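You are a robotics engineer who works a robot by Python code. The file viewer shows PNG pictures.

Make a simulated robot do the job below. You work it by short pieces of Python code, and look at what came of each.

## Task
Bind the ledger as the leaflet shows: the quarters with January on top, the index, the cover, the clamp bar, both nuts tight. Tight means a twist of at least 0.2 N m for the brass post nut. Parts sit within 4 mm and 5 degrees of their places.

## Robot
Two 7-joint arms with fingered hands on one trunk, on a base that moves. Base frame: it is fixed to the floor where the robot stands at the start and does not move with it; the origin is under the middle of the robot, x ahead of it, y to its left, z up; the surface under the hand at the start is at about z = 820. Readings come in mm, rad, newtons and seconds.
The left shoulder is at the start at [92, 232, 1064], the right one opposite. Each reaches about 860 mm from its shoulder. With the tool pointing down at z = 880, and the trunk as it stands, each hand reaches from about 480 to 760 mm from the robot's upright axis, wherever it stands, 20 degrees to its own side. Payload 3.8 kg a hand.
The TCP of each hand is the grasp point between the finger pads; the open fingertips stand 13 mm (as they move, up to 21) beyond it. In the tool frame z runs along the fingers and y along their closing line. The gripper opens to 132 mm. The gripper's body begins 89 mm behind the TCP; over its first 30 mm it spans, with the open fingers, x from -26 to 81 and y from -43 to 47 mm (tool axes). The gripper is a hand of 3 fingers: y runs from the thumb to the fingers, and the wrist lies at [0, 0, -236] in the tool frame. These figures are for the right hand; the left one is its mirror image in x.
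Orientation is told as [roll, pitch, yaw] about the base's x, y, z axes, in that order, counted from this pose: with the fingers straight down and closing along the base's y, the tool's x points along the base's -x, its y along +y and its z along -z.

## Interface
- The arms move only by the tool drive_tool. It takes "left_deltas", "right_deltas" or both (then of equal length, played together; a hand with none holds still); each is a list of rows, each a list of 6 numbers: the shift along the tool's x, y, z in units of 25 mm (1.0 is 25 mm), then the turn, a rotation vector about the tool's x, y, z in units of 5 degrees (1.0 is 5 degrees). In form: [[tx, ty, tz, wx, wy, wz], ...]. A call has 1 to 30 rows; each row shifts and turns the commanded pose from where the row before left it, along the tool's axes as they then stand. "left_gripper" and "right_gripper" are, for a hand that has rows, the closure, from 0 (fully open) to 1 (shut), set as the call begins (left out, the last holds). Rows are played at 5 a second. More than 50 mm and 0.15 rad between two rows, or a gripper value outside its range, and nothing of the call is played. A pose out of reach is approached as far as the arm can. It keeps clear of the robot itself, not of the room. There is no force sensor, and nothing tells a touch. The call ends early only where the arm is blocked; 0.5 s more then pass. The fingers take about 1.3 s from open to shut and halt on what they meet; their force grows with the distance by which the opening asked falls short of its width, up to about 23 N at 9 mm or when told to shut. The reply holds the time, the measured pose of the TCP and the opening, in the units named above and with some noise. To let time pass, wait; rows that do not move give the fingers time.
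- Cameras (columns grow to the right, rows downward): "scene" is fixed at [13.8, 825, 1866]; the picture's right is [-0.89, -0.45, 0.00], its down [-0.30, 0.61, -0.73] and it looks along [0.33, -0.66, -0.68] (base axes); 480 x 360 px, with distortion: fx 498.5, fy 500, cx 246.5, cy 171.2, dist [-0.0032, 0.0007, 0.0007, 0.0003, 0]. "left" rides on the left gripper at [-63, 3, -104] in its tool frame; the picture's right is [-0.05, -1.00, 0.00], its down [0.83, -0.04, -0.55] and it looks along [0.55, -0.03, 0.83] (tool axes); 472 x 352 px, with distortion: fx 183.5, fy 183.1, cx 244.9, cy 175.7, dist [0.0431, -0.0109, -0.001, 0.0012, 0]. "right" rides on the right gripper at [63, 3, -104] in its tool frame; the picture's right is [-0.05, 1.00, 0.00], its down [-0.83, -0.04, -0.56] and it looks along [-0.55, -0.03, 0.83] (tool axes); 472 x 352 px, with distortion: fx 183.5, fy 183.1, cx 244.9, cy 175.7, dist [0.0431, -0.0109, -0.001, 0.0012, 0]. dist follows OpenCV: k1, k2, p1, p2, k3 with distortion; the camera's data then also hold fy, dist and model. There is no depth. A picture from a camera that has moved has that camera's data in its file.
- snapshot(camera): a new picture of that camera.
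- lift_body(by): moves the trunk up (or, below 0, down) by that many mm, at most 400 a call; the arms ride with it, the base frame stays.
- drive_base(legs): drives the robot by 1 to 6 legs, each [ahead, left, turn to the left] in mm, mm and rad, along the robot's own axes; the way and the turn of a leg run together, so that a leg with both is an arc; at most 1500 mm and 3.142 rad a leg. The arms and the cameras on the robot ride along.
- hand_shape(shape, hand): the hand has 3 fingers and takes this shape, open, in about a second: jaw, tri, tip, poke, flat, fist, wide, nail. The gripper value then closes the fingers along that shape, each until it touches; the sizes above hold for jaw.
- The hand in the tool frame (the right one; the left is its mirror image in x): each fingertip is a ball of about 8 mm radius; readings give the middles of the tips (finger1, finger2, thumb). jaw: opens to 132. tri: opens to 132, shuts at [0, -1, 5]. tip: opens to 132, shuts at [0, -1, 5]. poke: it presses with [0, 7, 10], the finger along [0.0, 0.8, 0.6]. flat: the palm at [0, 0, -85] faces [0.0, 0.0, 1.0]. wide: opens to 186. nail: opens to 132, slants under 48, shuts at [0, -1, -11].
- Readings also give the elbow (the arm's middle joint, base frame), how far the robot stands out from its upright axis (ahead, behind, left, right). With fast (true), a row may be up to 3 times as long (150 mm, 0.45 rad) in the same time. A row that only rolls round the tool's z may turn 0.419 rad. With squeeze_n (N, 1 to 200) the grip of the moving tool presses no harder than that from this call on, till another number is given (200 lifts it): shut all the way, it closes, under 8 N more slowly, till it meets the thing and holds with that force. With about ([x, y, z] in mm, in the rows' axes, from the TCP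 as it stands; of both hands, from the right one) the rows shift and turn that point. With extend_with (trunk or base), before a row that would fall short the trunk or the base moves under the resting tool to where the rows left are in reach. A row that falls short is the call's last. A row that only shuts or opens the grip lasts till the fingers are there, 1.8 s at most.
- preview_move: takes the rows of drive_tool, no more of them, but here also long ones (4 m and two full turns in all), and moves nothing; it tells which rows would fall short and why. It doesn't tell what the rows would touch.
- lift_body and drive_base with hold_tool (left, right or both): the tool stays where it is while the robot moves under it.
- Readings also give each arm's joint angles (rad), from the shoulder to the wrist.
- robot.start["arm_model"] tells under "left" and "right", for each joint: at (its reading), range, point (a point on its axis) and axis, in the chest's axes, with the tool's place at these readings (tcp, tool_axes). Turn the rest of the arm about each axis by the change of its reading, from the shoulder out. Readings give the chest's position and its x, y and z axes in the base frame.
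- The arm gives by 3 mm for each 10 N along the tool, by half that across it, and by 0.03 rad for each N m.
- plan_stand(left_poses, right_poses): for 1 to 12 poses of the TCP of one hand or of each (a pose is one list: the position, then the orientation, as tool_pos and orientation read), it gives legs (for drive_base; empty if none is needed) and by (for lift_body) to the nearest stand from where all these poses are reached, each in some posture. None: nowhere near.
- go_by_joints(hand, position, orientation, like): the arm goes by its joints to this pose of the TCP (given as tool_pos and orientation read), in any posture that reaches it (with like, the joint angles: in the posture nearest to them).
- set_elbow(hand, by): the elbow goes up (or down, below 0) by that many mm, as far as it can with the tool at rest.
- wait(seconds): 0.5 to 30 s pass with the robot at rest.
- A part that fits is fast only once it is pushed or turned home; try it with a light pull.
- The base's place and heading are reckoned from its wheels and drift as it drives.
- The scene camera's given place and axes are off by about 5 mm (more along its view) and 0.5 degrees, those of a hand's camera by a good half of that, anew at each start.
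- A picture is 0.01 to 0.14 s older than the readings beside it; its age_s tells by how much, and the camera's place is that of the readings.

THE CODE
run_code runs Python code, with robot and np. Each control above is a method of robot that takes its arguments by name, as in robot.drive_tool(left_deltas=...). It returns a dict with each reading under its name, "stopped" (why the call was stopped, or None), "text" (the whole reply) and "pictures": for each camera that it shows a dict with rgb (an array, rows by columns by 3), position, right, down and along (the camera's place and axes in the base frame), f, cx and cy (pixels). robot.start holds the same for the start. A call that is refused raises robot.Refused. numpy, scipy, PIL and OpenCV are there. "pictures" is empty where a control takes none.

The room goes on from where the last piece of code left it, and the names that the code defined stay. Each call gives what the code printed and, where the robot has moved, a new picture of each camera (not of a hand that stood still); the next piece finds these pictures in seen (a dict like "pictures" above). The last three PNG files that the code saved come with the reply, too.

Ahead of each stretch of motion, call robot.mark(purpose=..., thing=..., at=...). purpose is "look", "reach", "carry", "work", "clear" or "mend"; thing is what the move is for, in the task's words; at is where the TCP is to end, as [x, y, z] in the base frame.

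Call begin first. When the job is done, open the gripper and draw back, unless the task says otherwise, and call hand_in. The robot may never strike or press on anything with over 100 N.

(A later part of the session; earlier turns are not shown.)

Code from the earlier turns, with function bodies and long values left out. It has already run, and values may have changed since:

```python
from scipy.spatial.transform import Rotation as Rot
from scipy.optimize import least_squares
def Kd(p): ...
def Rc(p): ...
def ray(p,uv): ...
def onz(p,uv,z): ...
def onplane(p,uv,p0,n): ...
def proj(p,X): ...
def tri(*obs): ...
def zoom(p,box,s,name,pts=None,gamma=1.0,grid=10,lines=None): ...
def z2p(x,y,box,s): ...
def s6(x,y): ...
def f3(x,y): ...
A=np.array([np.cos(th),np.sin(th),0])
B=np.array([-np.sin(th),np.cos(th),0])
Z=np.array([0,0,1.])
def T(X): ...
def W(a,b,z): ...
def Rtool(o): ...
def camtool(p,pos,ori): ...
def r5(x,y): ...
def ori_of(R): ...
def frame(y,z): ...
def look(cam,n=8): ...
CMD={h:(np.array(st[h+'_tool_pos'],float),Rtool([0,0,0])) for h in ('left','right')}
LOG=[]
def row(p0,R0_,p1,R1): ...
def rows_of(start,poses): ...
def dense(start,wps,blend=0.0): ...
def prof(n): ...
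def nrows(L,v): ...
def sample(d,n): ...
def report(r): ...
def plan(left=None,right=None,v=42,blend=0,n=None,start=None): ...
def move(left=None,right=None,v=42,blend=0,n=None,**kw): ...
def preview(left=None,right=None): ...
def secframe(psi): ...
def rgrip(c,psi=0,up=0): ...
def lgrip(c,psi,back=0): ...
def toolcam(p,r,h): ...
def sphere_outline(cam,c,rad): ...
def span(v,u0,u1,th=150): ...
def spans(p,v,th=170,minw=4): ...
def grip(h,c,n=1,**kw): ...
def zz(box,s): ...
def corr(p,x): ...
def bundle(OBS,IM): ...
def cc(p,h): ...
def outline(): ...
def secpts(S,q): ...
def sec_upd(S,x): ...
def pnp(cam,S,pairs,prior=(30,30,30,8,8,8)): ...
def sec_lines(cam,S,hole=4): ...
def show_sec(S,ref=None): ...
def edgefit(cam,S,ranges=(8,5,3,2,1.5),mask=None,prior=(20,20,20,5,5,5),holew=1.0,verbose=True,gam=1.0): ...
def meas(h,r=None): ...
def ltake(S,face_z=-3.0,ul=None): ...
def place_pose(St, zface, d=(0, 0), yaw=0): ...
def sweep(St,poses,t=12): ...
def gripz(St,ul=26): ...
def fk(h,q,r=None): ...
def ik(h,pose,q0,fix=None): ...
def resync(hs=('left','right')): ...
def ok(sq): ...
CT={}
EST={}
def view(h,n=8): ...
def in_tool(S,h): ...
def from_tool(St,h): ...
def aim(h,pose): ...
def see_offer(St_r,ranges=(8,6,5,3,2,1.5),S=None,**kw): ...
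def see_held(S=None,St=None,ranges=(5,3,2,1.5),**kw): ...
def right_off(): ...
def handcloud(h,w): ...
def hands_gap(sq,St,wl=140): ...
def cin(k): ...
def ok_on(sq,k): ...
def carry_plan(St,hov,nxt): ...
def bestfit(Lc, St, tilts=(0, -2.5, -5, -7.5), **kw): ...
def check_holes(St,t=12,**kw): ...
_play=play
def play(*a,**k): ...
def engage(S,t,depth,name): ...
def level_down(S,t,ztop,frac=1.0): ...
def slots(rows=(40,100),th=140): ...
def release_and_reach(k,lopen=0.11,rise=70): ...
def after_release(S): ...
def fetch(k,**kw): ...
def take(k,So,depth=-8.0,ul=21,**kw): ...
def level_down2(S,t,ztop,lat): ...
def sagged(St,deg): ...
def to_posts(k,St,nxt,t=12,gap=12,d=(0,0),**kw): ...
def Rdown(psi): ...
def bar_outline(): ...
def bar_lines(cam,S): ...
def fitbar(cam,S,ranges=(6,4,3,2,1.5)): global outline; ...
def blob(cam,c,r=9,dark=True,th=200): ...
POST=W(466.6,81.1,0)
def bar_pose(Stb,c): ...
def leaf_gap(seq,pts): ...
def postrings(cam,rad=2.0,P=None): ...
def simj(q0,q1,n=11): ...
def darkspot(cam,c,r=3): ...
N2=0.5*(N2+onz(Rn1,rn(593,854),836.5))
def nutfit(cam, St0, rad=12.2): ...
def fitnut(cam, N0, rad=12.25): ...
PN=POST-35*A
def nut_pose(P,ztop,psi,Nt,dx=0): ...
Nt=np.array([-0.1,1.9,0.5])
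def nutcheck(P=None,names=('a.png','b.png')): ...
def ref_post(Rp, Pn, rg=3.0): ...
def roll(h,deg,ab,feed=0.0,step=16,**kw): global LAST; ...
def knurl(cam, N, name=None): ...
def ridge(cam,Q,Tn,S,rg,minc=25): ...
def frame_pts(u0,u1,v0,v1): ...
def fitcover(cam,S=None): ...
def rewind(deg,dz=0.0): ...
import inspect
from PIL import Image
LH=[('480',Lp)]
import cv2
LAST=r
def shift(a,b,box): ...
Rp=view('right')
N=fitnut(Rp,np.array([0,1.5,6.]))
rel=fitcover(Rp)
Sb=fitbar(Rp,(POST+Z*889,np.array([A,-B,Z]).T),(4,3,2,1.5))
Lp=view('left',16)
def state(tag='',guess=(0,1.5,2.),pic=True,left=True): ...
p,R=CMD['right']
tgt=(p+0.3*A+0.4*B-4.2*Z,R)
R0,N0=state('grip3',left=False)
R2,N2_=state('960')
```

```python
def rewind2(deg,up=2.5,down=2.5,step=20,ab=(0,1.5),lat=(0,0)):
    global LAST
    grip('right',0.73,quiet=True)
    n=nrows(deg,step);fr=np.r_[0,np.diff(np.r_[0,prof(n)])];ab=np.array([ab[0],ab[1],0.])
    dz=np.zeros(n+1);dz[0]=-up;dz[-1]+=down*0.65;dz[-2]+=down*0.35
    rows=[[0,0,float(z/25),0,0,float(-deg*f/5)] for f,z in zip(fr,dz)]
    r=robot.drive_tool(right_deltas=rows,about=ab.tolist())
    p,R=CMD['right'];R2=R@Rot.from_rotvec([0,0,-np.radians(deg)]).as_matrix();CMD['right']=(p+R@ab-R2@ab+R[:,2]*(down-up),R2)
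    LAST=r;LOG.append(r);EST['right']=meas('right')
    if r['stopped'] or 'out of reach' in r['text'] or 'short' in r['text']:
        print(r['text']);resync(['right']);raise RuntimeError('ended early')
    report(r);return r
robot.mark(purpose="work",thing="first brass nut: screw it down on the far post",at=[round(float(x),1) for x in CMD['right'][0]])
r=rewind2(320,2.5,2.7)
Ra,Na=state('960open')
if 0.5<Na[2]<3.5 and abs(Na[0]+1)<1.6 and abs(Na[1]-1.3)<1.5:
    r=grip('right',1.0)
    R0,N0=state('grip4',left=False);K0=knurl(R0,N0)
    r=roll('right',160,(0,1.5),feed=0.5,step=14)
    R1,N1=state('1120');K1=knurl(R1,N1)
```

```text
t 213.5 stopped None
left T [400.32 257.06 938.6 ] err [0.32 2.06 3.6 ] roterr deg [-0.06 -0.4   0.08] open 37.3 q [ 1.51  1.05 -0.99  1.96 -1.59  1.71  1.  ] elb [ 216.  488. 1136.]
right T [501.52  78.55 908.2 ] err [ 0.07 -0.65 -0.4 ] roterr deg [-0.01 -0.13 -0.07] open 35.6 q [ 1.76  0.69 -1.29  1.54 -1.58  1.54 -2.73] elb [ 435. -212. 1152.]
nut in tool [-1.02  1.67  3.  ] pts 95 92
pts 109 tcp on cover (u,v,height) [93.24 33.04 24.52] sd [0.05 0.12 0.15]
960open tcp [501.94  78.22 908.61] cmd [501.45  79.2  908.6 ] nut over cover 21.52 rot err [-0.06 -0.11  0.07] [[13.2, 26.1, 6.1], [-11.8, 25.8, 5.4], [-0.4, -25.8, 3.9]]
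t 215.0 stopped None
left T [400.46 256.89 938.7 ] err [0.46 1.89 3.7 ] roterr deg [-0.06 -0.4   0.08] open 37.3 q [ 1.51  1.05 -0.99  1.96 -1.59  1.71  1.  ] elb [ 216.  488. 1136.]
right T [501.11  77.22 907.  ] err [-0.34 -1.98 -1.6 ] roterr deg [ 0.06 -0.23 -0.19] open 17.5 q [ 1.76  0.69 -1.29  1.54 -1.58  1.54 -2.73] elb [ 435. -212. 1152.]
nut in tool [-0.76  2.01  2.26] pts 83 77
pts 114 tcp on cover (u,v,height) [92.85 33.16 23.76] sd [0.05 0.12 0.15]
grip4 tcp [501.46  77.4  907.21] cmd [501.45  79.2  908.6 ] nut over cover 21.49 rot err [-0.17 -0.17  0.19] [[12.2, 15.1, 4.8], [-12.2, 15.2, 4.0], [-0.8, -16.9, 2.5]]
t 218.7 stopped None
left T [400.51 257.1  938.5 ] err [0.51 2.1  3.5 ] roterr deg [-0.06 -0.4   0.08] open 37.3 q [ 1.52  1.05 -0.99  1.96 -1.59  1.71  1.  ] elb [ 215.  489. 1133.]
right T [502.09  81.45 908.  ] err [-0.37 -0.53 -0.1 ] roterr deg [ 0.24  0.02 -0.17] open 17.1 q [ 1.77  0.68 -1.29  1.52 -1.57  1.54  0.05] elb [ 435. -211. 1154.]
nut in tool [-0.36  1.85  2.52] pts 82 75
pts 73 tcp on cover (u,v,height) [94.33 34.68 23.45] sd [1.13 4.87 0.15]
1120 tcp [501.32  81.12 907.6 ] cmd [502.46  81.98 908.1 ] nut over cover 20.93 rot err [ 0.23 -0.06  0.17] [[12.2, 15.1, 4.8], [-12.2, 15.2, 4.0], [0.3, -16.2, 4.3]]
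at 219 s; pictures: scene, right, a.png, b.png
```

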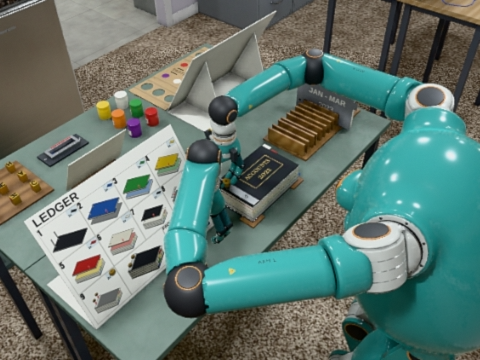

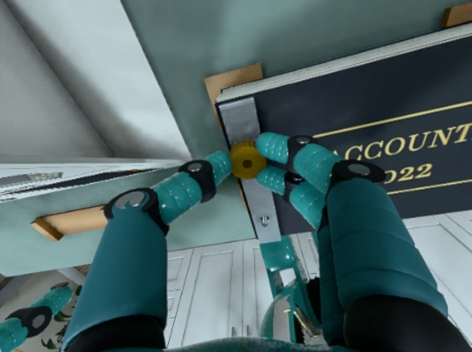

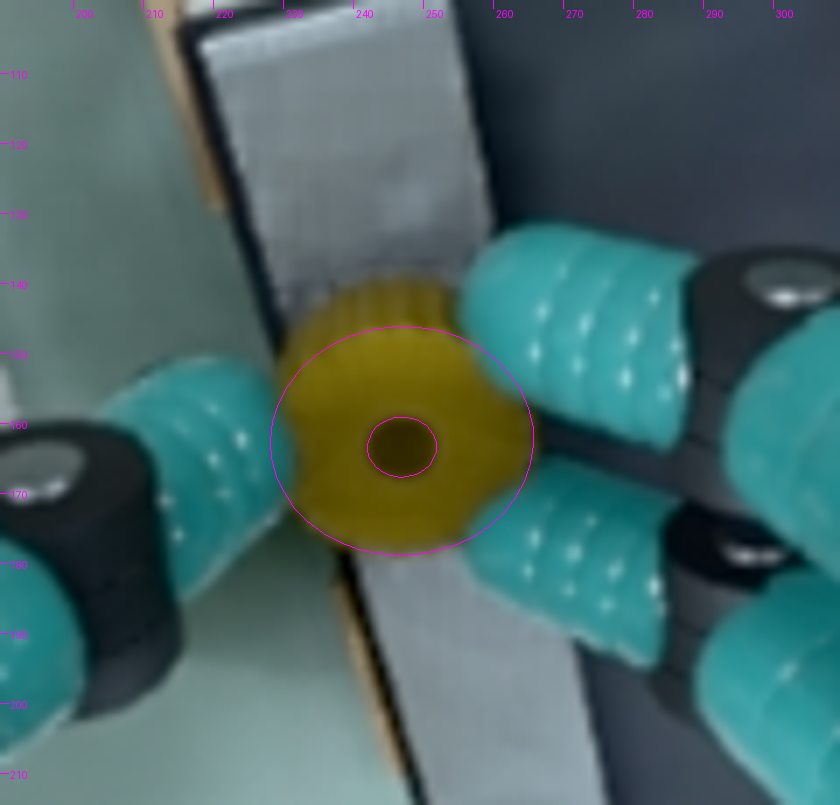

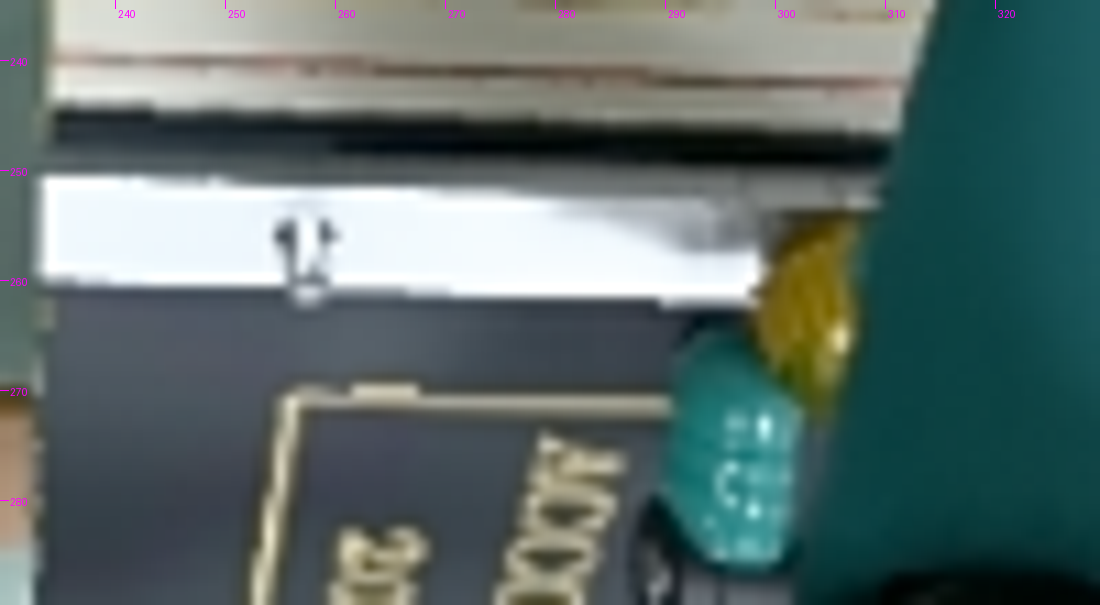

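```python
r=roll('right',160,(0,1.5),feed=0.5,step=14)
R2,N2_=state('1280');K2=knurl(R2,N2_)
```

```text
t 222.0 stopped None
left T [400.67 256.83 938.5 ] err [0.67 1.83 3.5 ] roterr deg [-0.06 -0.4   0.08] open 37.3 q [ 1.52  1.05 -0.99  1.96 -1.59  1.71  1.  ] elb [ 215.  491. 1134.]
right T [503.07  77.16 908.3 ] err [ 0.61 -1.86  0.7 ] roterr deg [ 0.07  0.25 -0.19] open 16.4 q [ 1.77  0.69 -1.3   1.53 -1.56  1.53  2.84] elb [ 438. -211. 1155.]
nut in tool [-0.96  1.88  4.25] pts 87 74
pts 99 tcp on cover (u,v,height) [92.42 34.67 23.71] sd [0.02 0.03 0.08]
1280 tcp [503.48  77.68 908.12] cmd [502.46  79.02 907.6 ] nut over cover 19.46 rot err [-0.11  0.23  0.19] [[12.2, 15.1, 4.8], [-11.9, 14.2, 5.1], [0.4, -16.8, 3.0]]
at 222 s; pictures: scene, right, a.png, b.png
```

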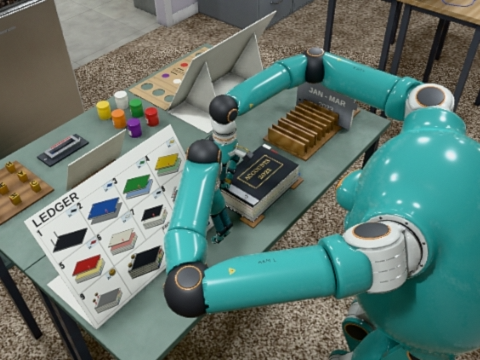

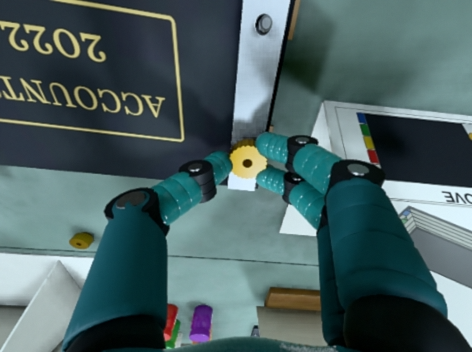

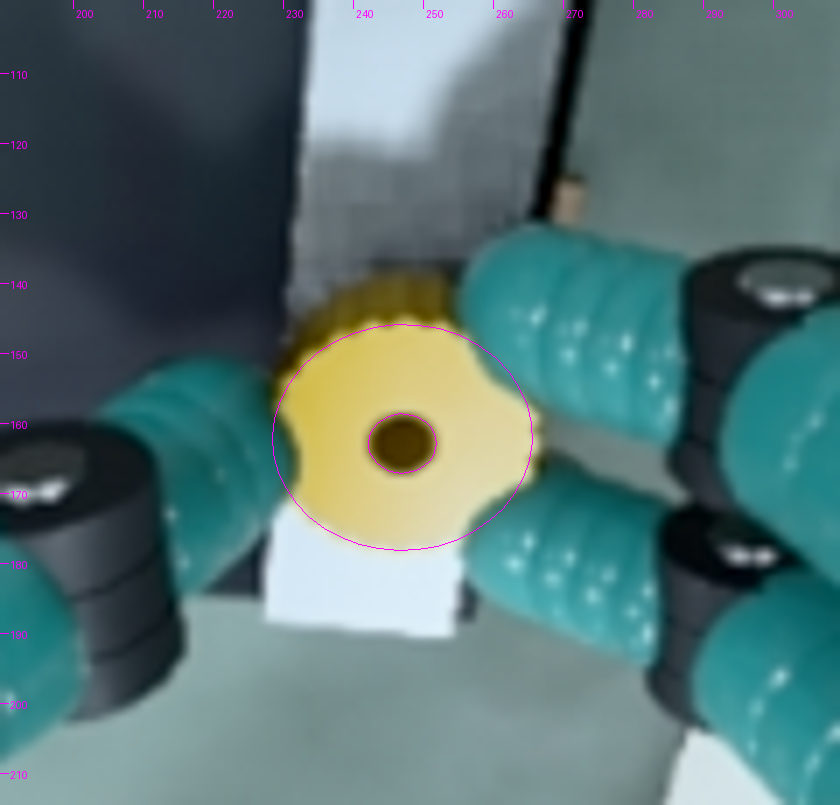

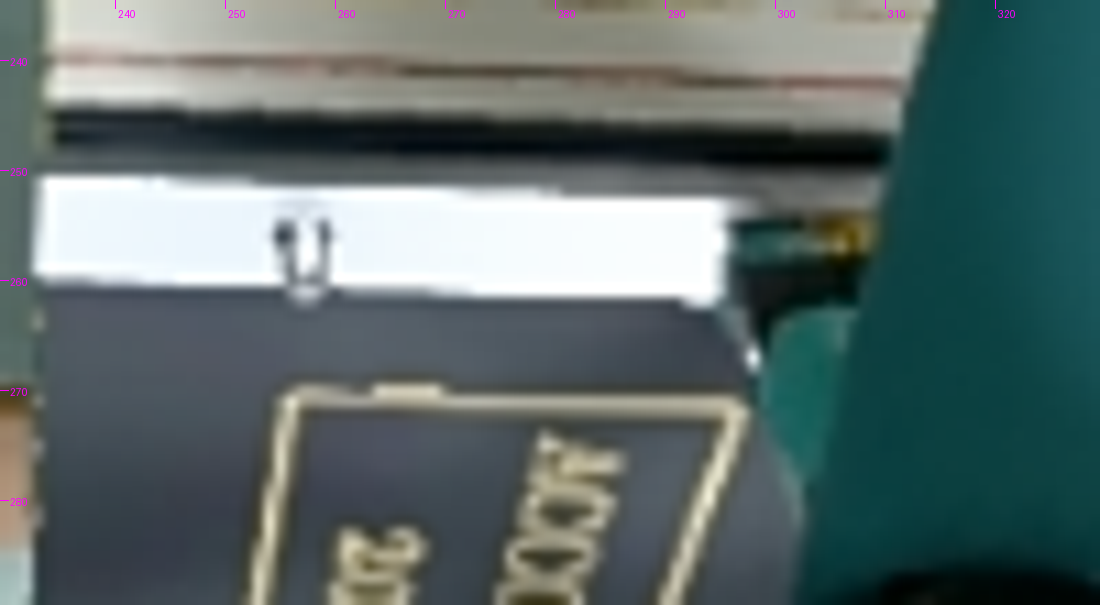

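```python
from PIL import ImageDraw
from scipy.ndimage import gaussian_filter1d
def kph(K,nt=None):
    an,pr=K;m=(an>-60)&(an<15);x=(pr-gaussian_filter1d(pr,16))[m];an=an[m];w=np.hanning(len(x))
    ns=np.arange(14,41);F=np.array([(x*w*np.exp(-1j*n*np.radians(an))).sum()/w.sum()*2 for n in ns]);k=np.abs(F).argmax() if nt is None else list(ns).index(nt)
    return ns[k],round(abs(F[k]),1),round(-np.degrees(np.angle(F[k]))/ns[k],1)
for K in (K0,K1,K2): print(kph(K),kph(K,24))
ims=[]
for Rr in (R0,R1,R2):
    im=np.clip(Rr['f64'][130:190,218:278],0,255);im=(255*(im/255)**0.7).astype('uint8');ims.append(np.array(Image.fromarray(im).resize((600,600),Image.BICUBIC)))
Image.fromarray(np.hstack(ims)).save('a.png')
```

```text
(np.int64(19), np.float64(4.0), np.float64(-5.0)) (np.int64(24), np.float64(3.4), np.float64(5.4))
(np.int64(29), np.float64(2.1), np.float64(0.0)) (np.int64(24), np.float64(1.3), np.float64(3.2))
(np.int64(16), np.float64(3.0), np.float64(-2.6)) (np.int64(24), np.float64(1.6), np.float64(5.6))
at 222 s; pictures: a.png
```

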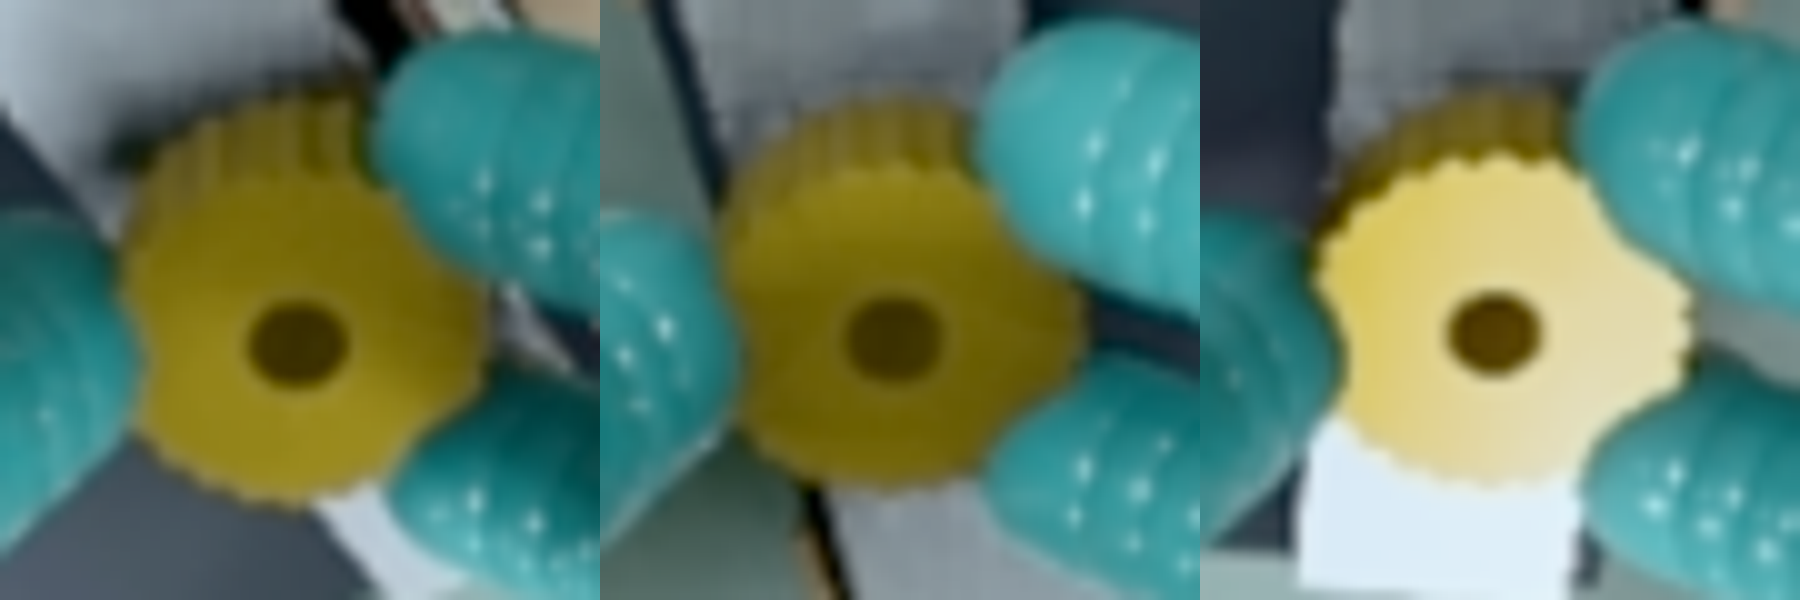

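```python
robot.mark(purpose="work",thing="first brass nut: screw it down tight on the far post",at=[round(float(x),1) for x in CMD['right'][0]])
r=rewind2(320,3.0,3.4)
Ra,Na=state('1280open')
if 0.5<Na[2]<3.8 and abs(Na[0]+1)<1.6 and abs(Na[1]-1.3)<1.5:
    r=grip('right',1.0)
    R0,N0=state('grip5',left=False);K0=knurl(R0,N0)
    r=roll('right',160,(0,1.5),feed=0.4,step=14)
    R1,N1=state('1440');K1=knurl(R1,N1)
    for K in (K0,K1): print(kph(K),kph(K,24))
```

```text
t 227.9 stopped None
left T [400.34 256.96 938.6 ] err [0.34 1.96 3.6 ] roterr deg [-0.06 -0.4   0.08] open 37.3 q [ 1.52  1.05 -0.98  1.96 -1.59  1.71  1.  ] elb [ 214.  492. 1136.]
right T [500.73  78.88 907.7 ] err [-0.72 -0.32  0.5 ] roterr deg [ 0.09 -0.19 -0.42] open 34.9 q [ 1.76  0.69 -1.28  1.54 -1.58  1.55 -2.73] elb [ 434. -213. 1152.]
nut in tool [-1.63  0.76  2.95] pts 94 90
pts 107 tcp on cover (u,v,height) [94.36 32.92 23.56] sd [0.05 0.12 0.15]
1280open tcp [501.43  78.8  907.57] cmd [501.45  79.2  907.2 ] nut over cover 20.6 rot err [-0.17 -0.12  0.42] [[10.8, 25.4, 6.5], [-11.7, 26.9, 5.4], [0.4, -27.0, 3.8]]
t 229.2 stopped None
left T [400.24 256.94 938.6 ] err [0.24 1.94 3.6 ] roterr deg [-0.06 -0.4   0.08] open 37.3 q [ 1.52  1.05 -0.98  1.96 -1.59  1.71  1.  ] elb [ 215.  490. 1132.]
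right T [500.47  79.54 906.6 ] err [-0.98  0.34 -0.6 ] roterr deg [ 0.09 -0.19 -0.42] open 15.9 q [ 1.76  0.69 -1.28  1.54 -1.58  1.55 -2.73] elb [ 437. -215. 1150.]
nut in tool [-2.52  0.87  3.12] pts 91 77
pts 114 tcp on cover (u,v,height) [94.49 32.4  23.11] sd [0.05 0.12 0.15]
grip5 tcp [501.1   79.23 906.76] cmd [501.45  79.2  907.2 ] nut over cover 20.0 rot err [-0.17 -0.12  0.42] [[11.7, 13.1, 4.8], [-12.1, 15.1, 5.4], [0.5, -17.8, 4.1]]
t 232.4 stopped None
left T [400.73 257.05 938.6 ] err [0.73 2.05 3.6 ] roterr deg [-0.06 -0.4   0.08] open 37.3 q [ 1.52  1.05 -0.98  1.96 -1.58  1.71  1.  ] elb [ 216.  492. 1131.]
right T [505.38  80.97 907.2 ] err [ 2.92 -1.01  0.4 ] roterr deg [-0.1  -0.22 -0.68] open 15.7 q [ 1.78  0.68 -1.3   1.52 -1.57  1.53  0.07] elb [ 437. -210. 1153.]
nut in tool [-2.82  1.41  3.35] pts 83 72
pts 74 tcp on cover (u,v,height) [94.65 36.17 22.03] sd [1.14 4.87 0.15]
1440 tcp [503.15  81.43 906.61] cmd [502.46  81.98 906.8 ] nut over cover 18.69 rot err [-0.06  0.23  0.68] [[11.7, 13.1, 4.8], [-12.1, 15.1, 5.4], [0.4, -16.2, 3.8]]
(np.int64(17), np.float64(3.9), np.float64(7.0)) (np.int64(24), np.float64(1.3), np.float64(-3.5))
(np.int64(27), np.float64(1.5), np.float64(1.9)) (np.int64(24), np.float64(1.1), np.float64(4.5))
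at 232 s; pictures: scene, right, a.png, b.png
```

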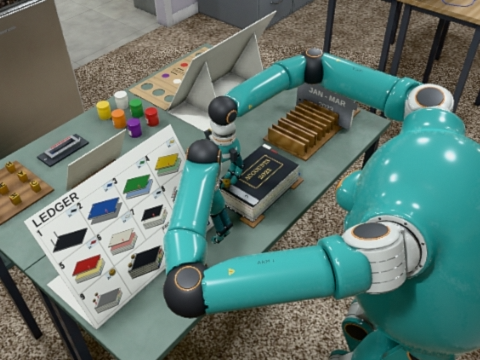

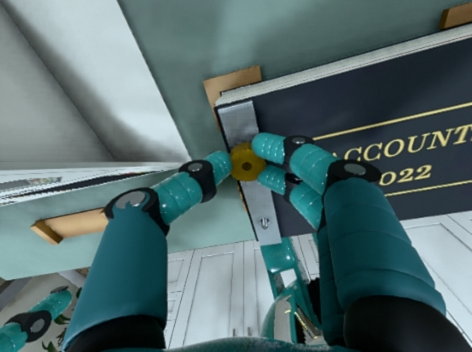

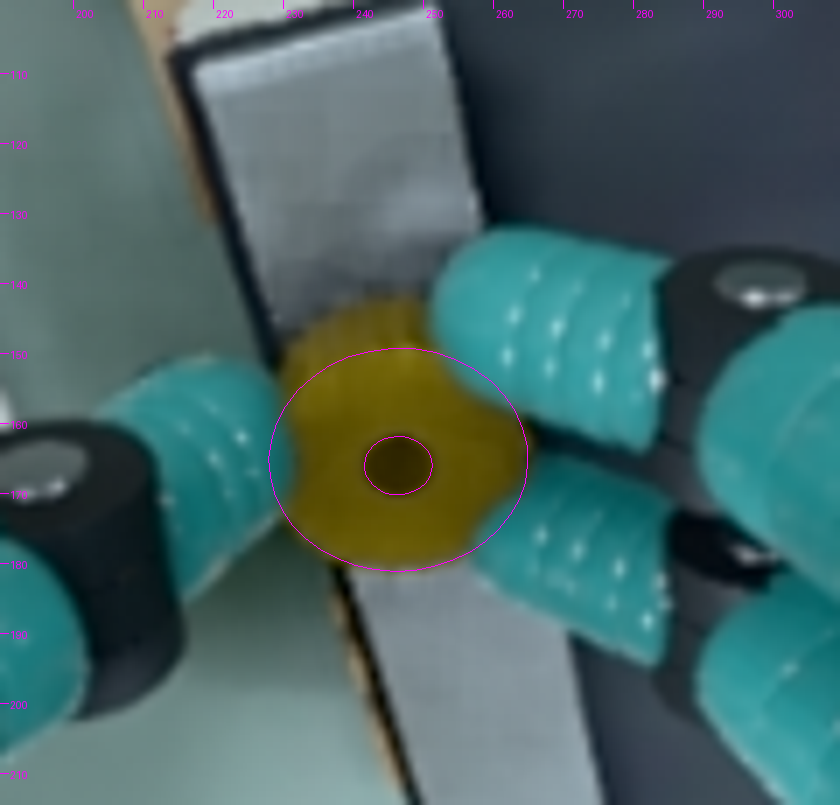

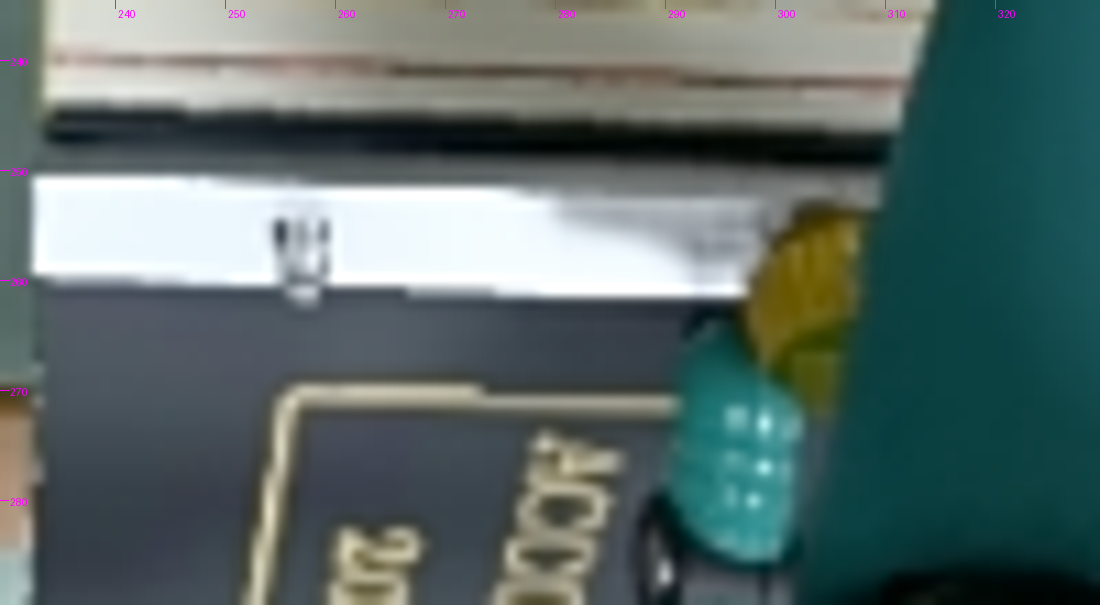

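```python
REF={'end4':R2,'mid5':R1}
def bgturn(a,b):
    # turn of the hand about its z between two pictures, from features of the room (deg, + = clockwise)
    ga,gb=[np.clip(p['f64'].mean(2),0,255).astype('uint8') for p in (a,b)]
    rgb=a['f64'];teal=((rgb[...,1]-rgb[...,0]>28)&(rgb[...,2]-rgb[...,0]>28)).astype('uint8');m=(cv2.dilate(teal,np.ones((15,15),'uint8'))==0).astype('uint8');m[300:]=0;m[120:215,190:370]=0;m[180:,60:215]=0;m[130:,300:445]=0
    f=cv2.goodFeaturesToTrack(ga,300,0.01,5,mask=m);g,st,er=cv2.calcOpticalFlowPyrLK(ga,gb,f,None,winSize=(13,13),maxLevel=2)
    f=f[st[:,0]==1,0].astype(float);g=g[st[:,0]==1,0].astype(float)
    c,M=CT['right'];tc=dict(a);tc['position']=c;tc['right'],tc['down'],tc['along']=M.T
    K=np.array([[a['f'],0,a['cx']],[0,a['fy'],a['cy']],[0,0,1]]);u=cv2.undistortPoints(f[:,None],K,np.array(a['dist'],float))[:,0];d=np.c_[u,np.ones(len(u))]@M.T
    # depth: the cover's plane where the ray meets the ledger, else the table, else far
    def hit(zt): 
        t=np.where(d[:,2]>0.12,(zt-c[2])/np.maximum(d[:,2],0.12),2500);return c+d*t[:,None]
    p,R=CMD['right'];Xc=hit(23);Xw=p+Xc@R.T;on=(np.abs(Xw@A-466.6)<78)&(Xw@B<95)&(Xw@B>-125)
    X=np.where(on[:,None],Xc,hit(87));out=[]
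    for sel in (~on,on):
        if sel.sum()<8: out.append(None);continue
        s=least_squares(lambda x:((proj(tc,(X[sel]-x[3:])@Rot.from_rotvec(np.radians(x[:3])).as_matrix())-proj(tc,X[sel])-(g-f)[sel])/0.3).ravel().tolist()+list(x/np.array([.3,.3,3,1.5,1.5,1.5])),np.zeros(6)+1e-3,loss='cauchy')
        out.append(s.x);print('room  ' if sel is not on else 'ledger',sel.sum(),'turn xyz',s.x[:3],'shift',s.x[3:])
    return out
r=roll('right',80,(0,1.5),feed=0.2,step=12)
R15,N15=state('1520',left=False)
e=np.degrees(Rot.from_matrix(CMD['right'][1].T@meas('right')[1]).as_rotvec())[2]
if e>-0.3:
    r=roll('right',80,(0,1.5),feed=0.15,step=12)
    R2,N2_=state('1600');bgturn(REF['end4'],R2)
```

```text
t 234.6 stopped None
left T [400.31 256.65 938.7 ] err [0.31 1.65 3.7 ] roterr deg [-0.06 -0.4   0.08] open 37.3 q [ 1.52  1.05 -0.98  1.96 -1.58  1.71  1.  ] elb [ 216.  492. 1131.]
right T [504.37  77.76 907.5 ] err [ 0.67 -2.74  0.9 ] roterr deg [-0.23 -0.17 -0.44] open 15.4 q [ 1.77  0.69 -1.3   1.53 -1.57  1.54  1.45] elb [ 437. -213. 1154.]
nut in tool [-3.24  1.94  2.79] pts 86 73
pts 58 tcp on cover (u,v,height) [91.48 36.29 22.45] sd [0.04 0.03 0.09]
1520 tcp [503.69  78.1  906.84] cmd [503.7  80.5 906.6] nut over cover 19.66 rot err [0.17 0.23 0.44] [[12.3, 12.0, 4.8], [-12.1, 15.6, 5.1], [0.4, -16.2, 3.8]]
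t 236.7 stopped None
left T [399.63 257.82 938.1 ] err [-0.37  2.82  3.1 ] roterr deg [-0.06 -0.4   0.08] open 37.3 q [ 1.52  1.05 -0.98  1.96 -1.59  1.71  1.  ] elb [ 215.  491. 1136.]
right T [497.71  77.26 908.2 ] err [-4.75 -1.76  1.75] roterr deg [-0.03  0.52  0.03] open 13.3 q [ 1.78  0.69 -1.31  1.54 -1.55  1.53  2.85] elb [ 438. -216. 1152.]
nut in tool [  6.02   1.75 -10.25] pts 46 19
pts 124 tcp on cover (u,v,height) [90.32 28.14 23.37] sd [0.02 0.03 0.06]
1600 tcp [497.14  77.93 907.32] cmd [502.46  79.02 906.45] nut over cover 33.63 rot err [-0.06  0.52 -0.03] [[11.8, 2.5, 1.7], [-12.2, 18.9, 6.0], [-0.1, -14.1, 3.1]]
room   22 turn xyz [ 0.33  0.6  -1.39] shift [3.   1.89 2.19]
ledger 114 turn xyz [ 0.33  0.16 -0.81] shift [ 6.93 -0.96  0.56]
at 237 s; pictures: scene, right, a.png, b.png
```

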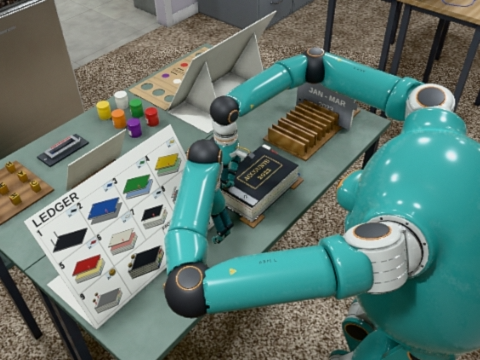

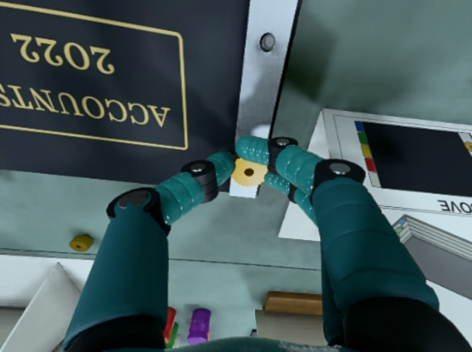

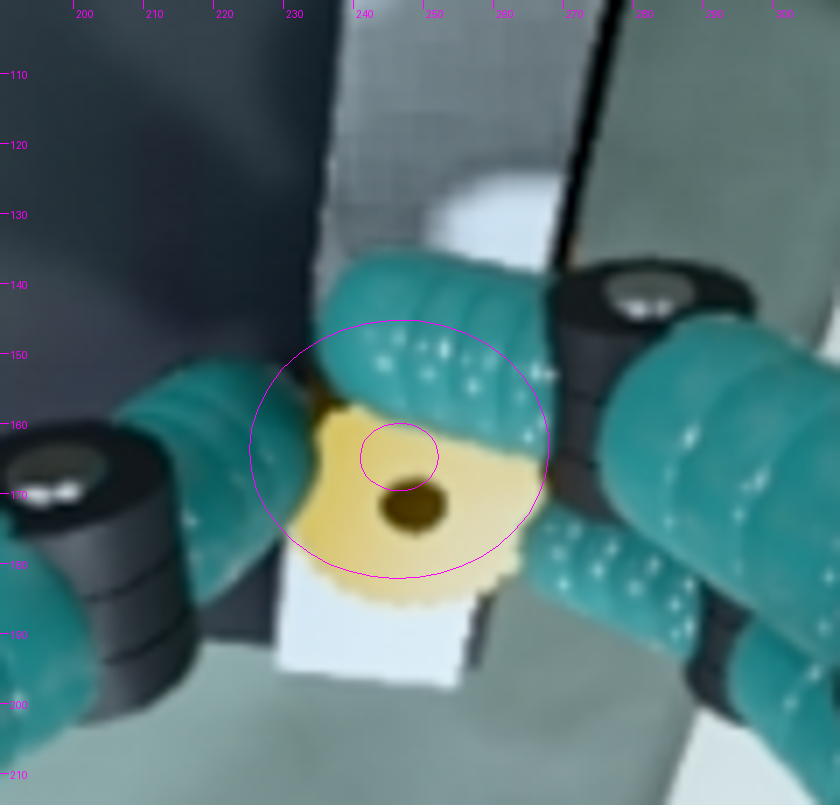

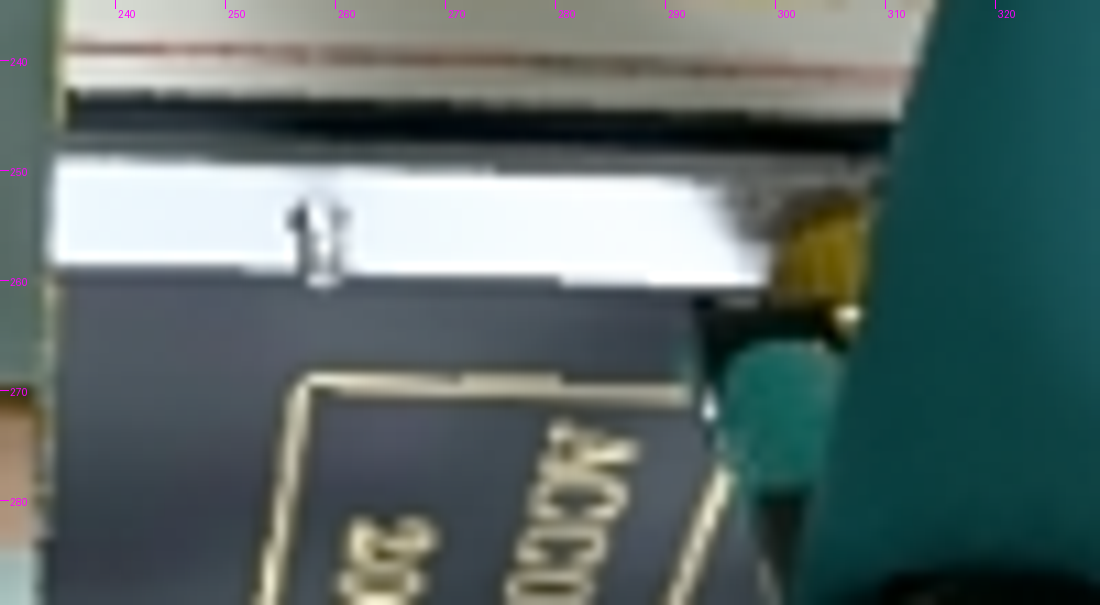

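```python
Rb=R2;Lb=LH[-1][1]
robot.mark(purpose="work",thing="first brass nut: open to grip it anew for the final twist",at=[round(float(x),1) for x in CMD['right'][0]])
r=grip('right',0.73)
Ra,Na=state('1600open')
bgturn(Ra,Rb);bgturn(REF['end4'],Ra)
print('ledger moved in left picture',shift(Lb,LH[-1][1],(240,225,285,275)))
print(LAST['right_joint angles'],LOG[-2]['right_joint angles'])
```

```text
t 238.2 stopped None
left T [399.27 257.13 938.6 ] err [-0.73  2.13  3.6 ] roterr deg [-0.06 -0.4   0.08] open 37.3 q [ 1.52  1.05 -0.98  1.96 -1.59  1.71  1.  ] elb [ 215.  491. 1136.]
right T [502.1  79.6 909.4] err [-0.36  0.58  2.95] roterr deg [ 0.17  0.03 -0.42] open 36.9 q [ 1.78  0.69 -1.31  1.53 -1.56  1.53  2.85] elb [ 438. -216. 1152.]
nut in tool [-1.76  2.12  4.36] pts 94 82
pts 104 tcp on cover (u,v,height) [91.83 33.41 24.4 ] sd [0.02 0.03 0.07]
1600open tcp [501.8   79.29 908.88] cmd [502.46  79.02 906.45] nut over cover 20.04 rot err [-0.17 -0.    0.42] [[11.9, 27.0, 5.2], [-11.8, 26.3, 5.0], [-0.4, -25.7, 4.3]]
room   21 turn xyz [ 0.42  1.05 -1.22] shift [3.04 0.16 1.48]
ledger 111 turn xyz [ 0.32  0.44 -0.58] shift [ 5.55 -0.6   1.14]
room   22 turn xyz [-0.15 -0.25 -0.16] shift [-0.23  1.42  0.47]
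ledger 115 turn xyz [ 0.05 -0.15 -0.21] shift [ 1.29 -0.44 -0.3 ]
ledger moved in left picture [-0.62  0.05]
[1.778, 0.689, -1.306, 1.527, -1.559, 1.527, 2.845] [1.777, 0.691, -1.307, 1.538, -1.552, 1.531, 2.845]
at 238 s; pictures: scene, right, a.png, b.png
```

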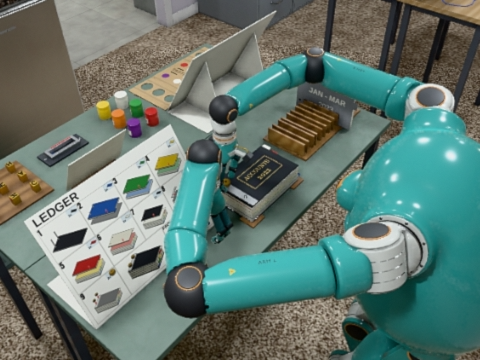

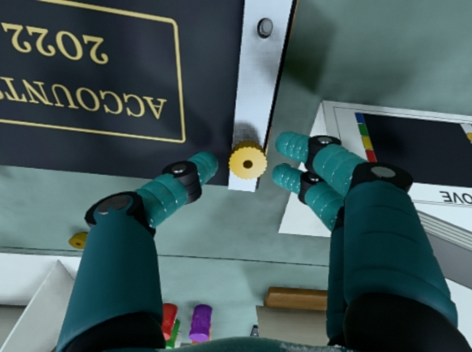

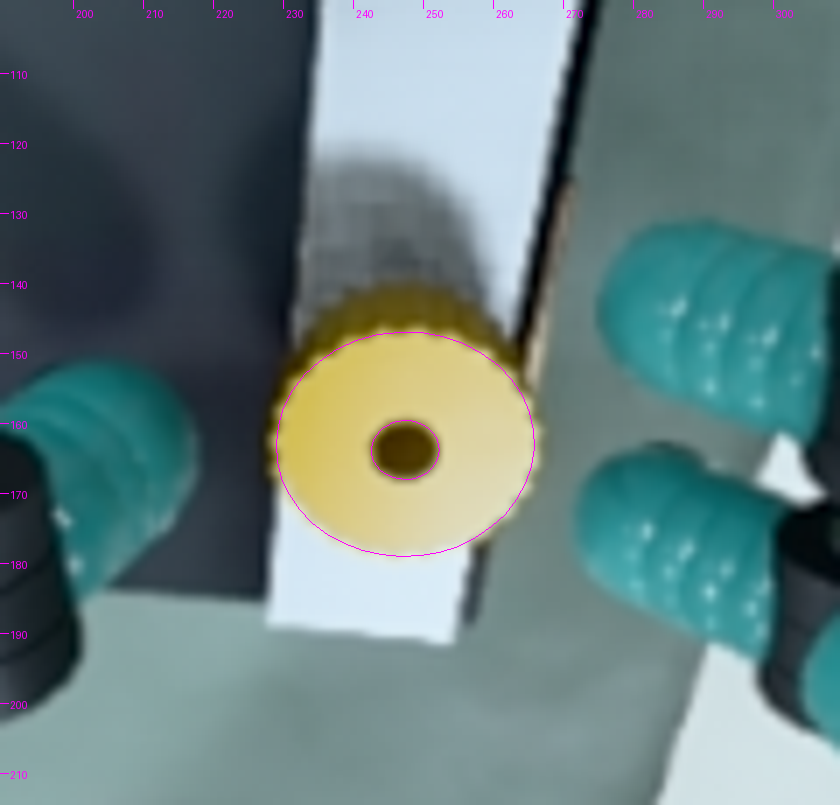

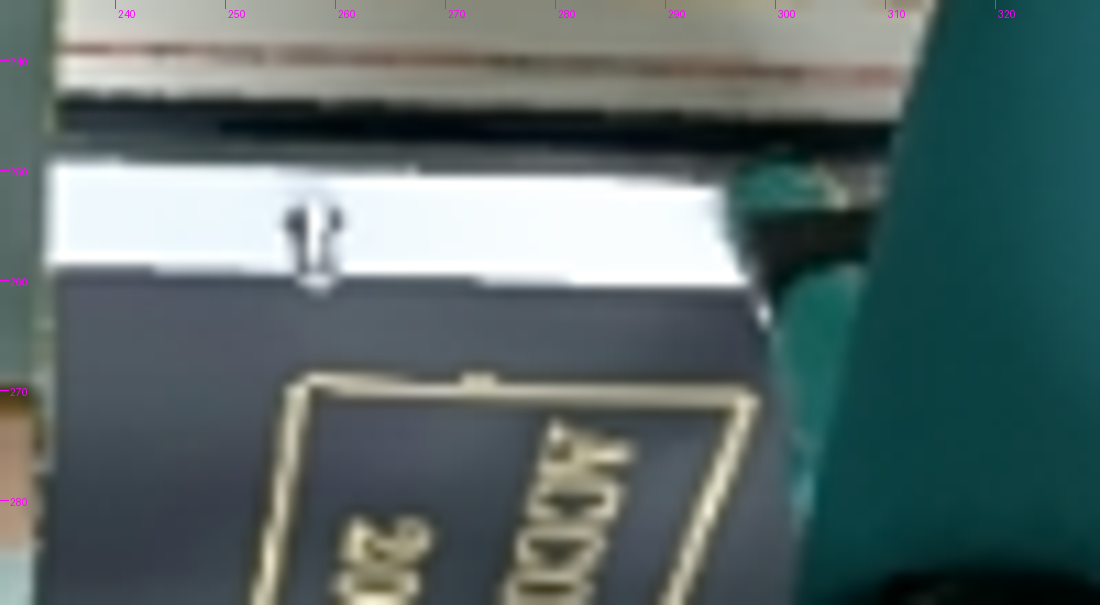

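```python
Sn=look('scene')
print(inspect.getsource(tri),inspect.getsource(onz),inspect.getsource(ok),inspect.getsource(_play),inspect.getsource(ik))
zoom(Sn,(150,10,290,150),7,'a.png',pts=[proj(Sn,[N2])[0]] if False else None,gamma=0.9)
zoom(R0,(150,250,330,352),6,'b.png',gamma=0.9)
zoom(Ra,(0,215,180,352),6,'c.png',gamma=0.9)
print(T(N2))
```

```text
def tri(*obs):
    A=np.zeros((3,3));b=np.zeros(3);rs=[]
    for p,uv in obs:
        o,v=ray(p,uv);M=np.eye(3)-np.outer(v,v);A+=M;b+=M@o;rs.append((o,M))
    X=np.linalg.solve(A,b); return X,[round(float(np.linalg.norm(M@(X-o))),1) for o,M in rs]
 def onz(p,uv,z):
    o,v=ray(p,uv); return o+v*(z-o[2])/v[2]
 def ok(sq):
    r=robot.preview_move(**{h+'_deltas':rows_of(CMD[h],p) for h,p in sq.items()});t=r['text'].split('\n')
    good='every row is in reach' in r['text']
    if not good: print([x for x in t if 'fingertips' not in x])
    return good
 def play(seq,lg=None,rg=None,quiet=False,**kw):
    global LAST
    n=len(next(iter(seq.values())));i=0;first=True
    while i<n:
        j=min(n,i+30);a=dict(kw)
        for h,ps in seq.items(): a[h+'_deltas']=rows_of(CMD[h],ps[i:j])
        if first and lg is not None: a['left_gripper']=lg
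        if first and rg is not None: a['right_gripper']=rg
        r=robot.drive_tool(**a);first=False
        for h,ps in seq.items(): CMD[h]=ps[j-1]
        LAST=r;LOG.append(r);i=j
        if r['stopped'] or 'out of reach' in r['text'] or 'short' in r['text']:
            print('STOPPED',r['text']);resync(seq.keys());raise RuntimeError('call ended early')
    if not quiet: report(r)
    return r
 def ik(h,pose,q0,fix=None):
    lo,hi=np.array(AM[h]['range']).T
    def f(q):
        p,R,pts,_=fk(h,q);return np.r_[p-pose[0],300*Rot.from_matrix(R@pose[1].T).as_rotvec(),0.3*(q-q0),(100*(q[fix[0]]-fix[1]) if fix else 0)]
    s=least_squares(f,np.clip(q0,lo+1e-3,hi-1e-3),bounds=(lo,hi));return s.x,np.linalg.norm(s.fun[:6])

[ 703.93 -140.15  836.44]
at 238 s; pictures: a.png, b.png, c.png
```

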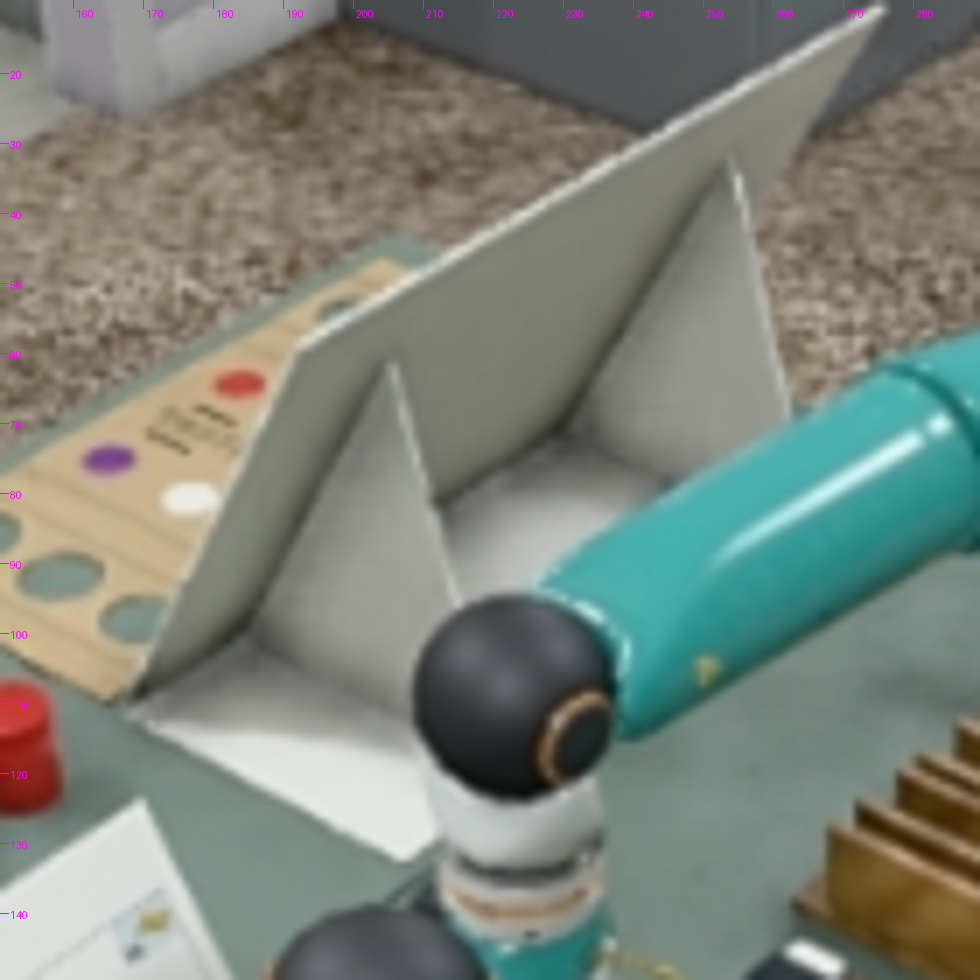

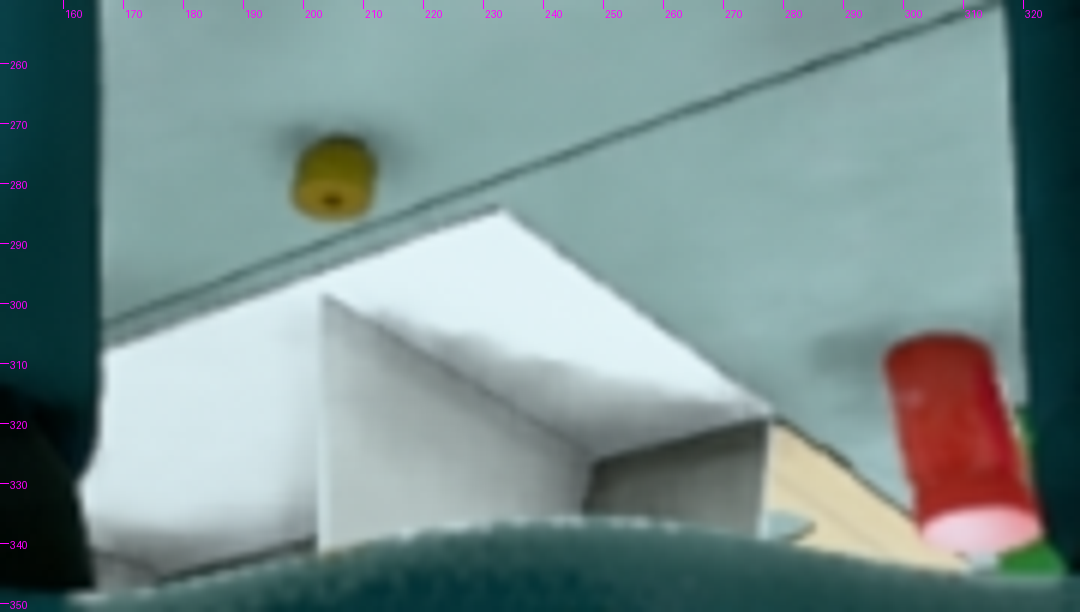

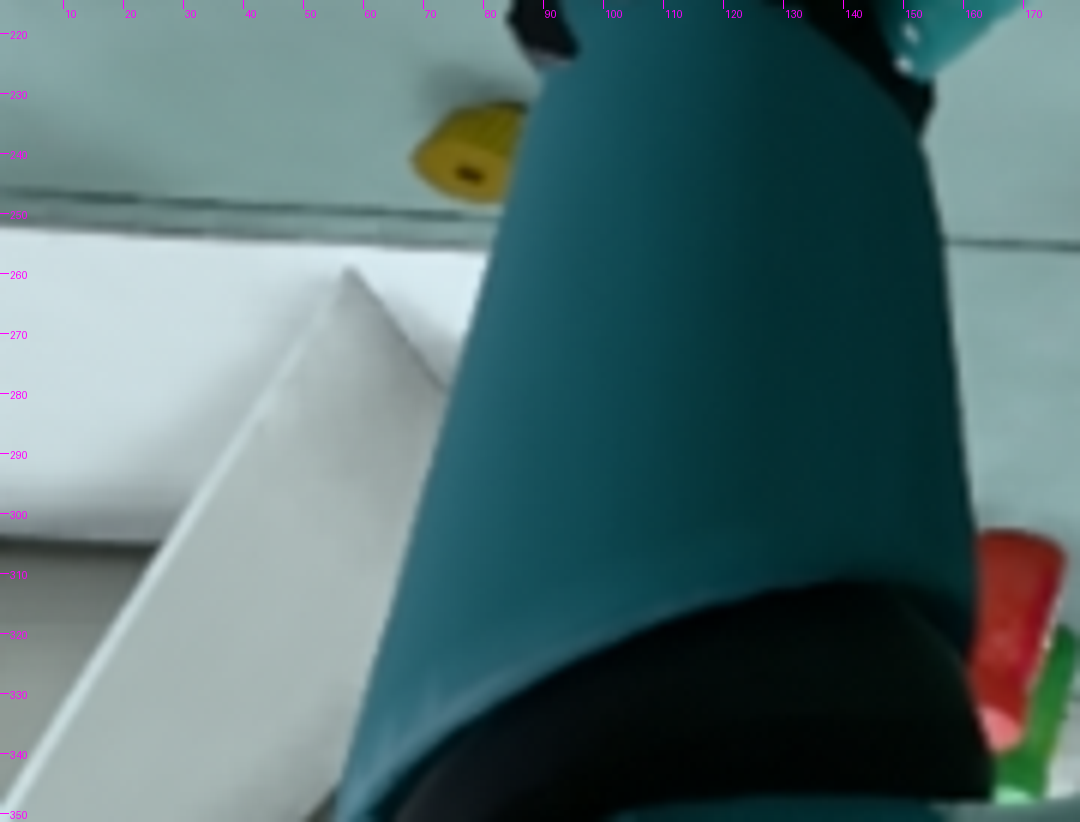

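```python
X,e=tri((R0,(203.5,298.5)),(Ra,(57.7,259)));print('support foot',T(X),e,T(onz(R0,(203.5,298.5),823)),T(onz(Ra,(57.7,259),823)))
print('base corner',T(onz(R0,(233,284),823)),T(onz(Sn,(207,132),823)))
X,e=tri((R0,(204.7,282.7)),(Ra,(77.7,243.3)));print('nut2',T(X),e,T(onz(R0,(204.7,282.7),836.4)),T(onz(Ra,(77.7,243.3),836.4)))
def onb(p,uv,b):
    o,v=ray(p,uv);return o+v*(b-o@B)/(v@B)
bs=T(onz(R0,(203.5,298.5),823))[1]
print('apex',T(onb(Sn,(205.3,61.5),bs)),'edge',T(onb(Sn,(215,95),bs)),'top corner',T(onb(Sn,(192,59),-118)))
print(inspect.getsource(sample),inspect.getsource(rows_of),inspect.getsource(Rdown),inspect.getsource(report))
print(Nt, T(PN))
```

```text
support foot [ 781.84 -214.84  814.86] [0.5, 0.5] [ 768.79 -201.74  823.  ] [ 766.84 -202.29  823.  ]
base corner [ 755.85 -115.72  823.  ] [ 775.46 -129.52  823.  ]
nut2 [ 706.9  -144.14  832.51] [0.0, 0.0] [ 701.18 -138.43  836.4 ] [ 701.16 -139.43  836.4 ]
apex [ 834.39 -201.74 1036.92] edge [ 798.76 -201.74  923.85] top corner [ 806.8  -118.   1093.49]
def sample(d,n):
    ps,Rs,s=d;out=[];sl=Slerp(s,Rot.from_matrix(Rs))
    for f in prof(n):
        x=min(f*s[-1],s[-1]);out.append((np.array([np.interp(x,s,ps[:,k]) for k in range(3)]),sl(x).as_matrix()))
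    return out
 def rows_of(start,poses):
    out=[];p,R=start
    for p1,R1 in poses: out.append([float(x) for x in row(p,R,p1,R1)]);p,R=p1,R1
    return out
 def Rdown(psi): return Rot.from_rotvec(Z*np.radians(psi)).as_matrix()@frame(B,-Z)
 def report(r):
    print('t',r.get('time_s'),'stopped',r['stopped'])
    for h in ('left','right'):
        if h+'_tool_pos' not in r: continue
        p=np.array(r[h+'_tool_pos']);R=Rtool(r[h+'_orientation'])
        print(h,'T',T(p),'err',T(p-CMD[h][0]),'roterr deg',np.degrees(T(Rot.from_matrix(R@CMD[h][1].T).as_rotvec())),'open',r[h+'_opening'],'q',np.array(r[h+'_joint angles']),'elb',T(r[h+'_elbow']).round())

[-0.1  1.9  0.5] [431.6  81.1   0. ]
at 238 s; pictures: none, as the robot has not moved
```

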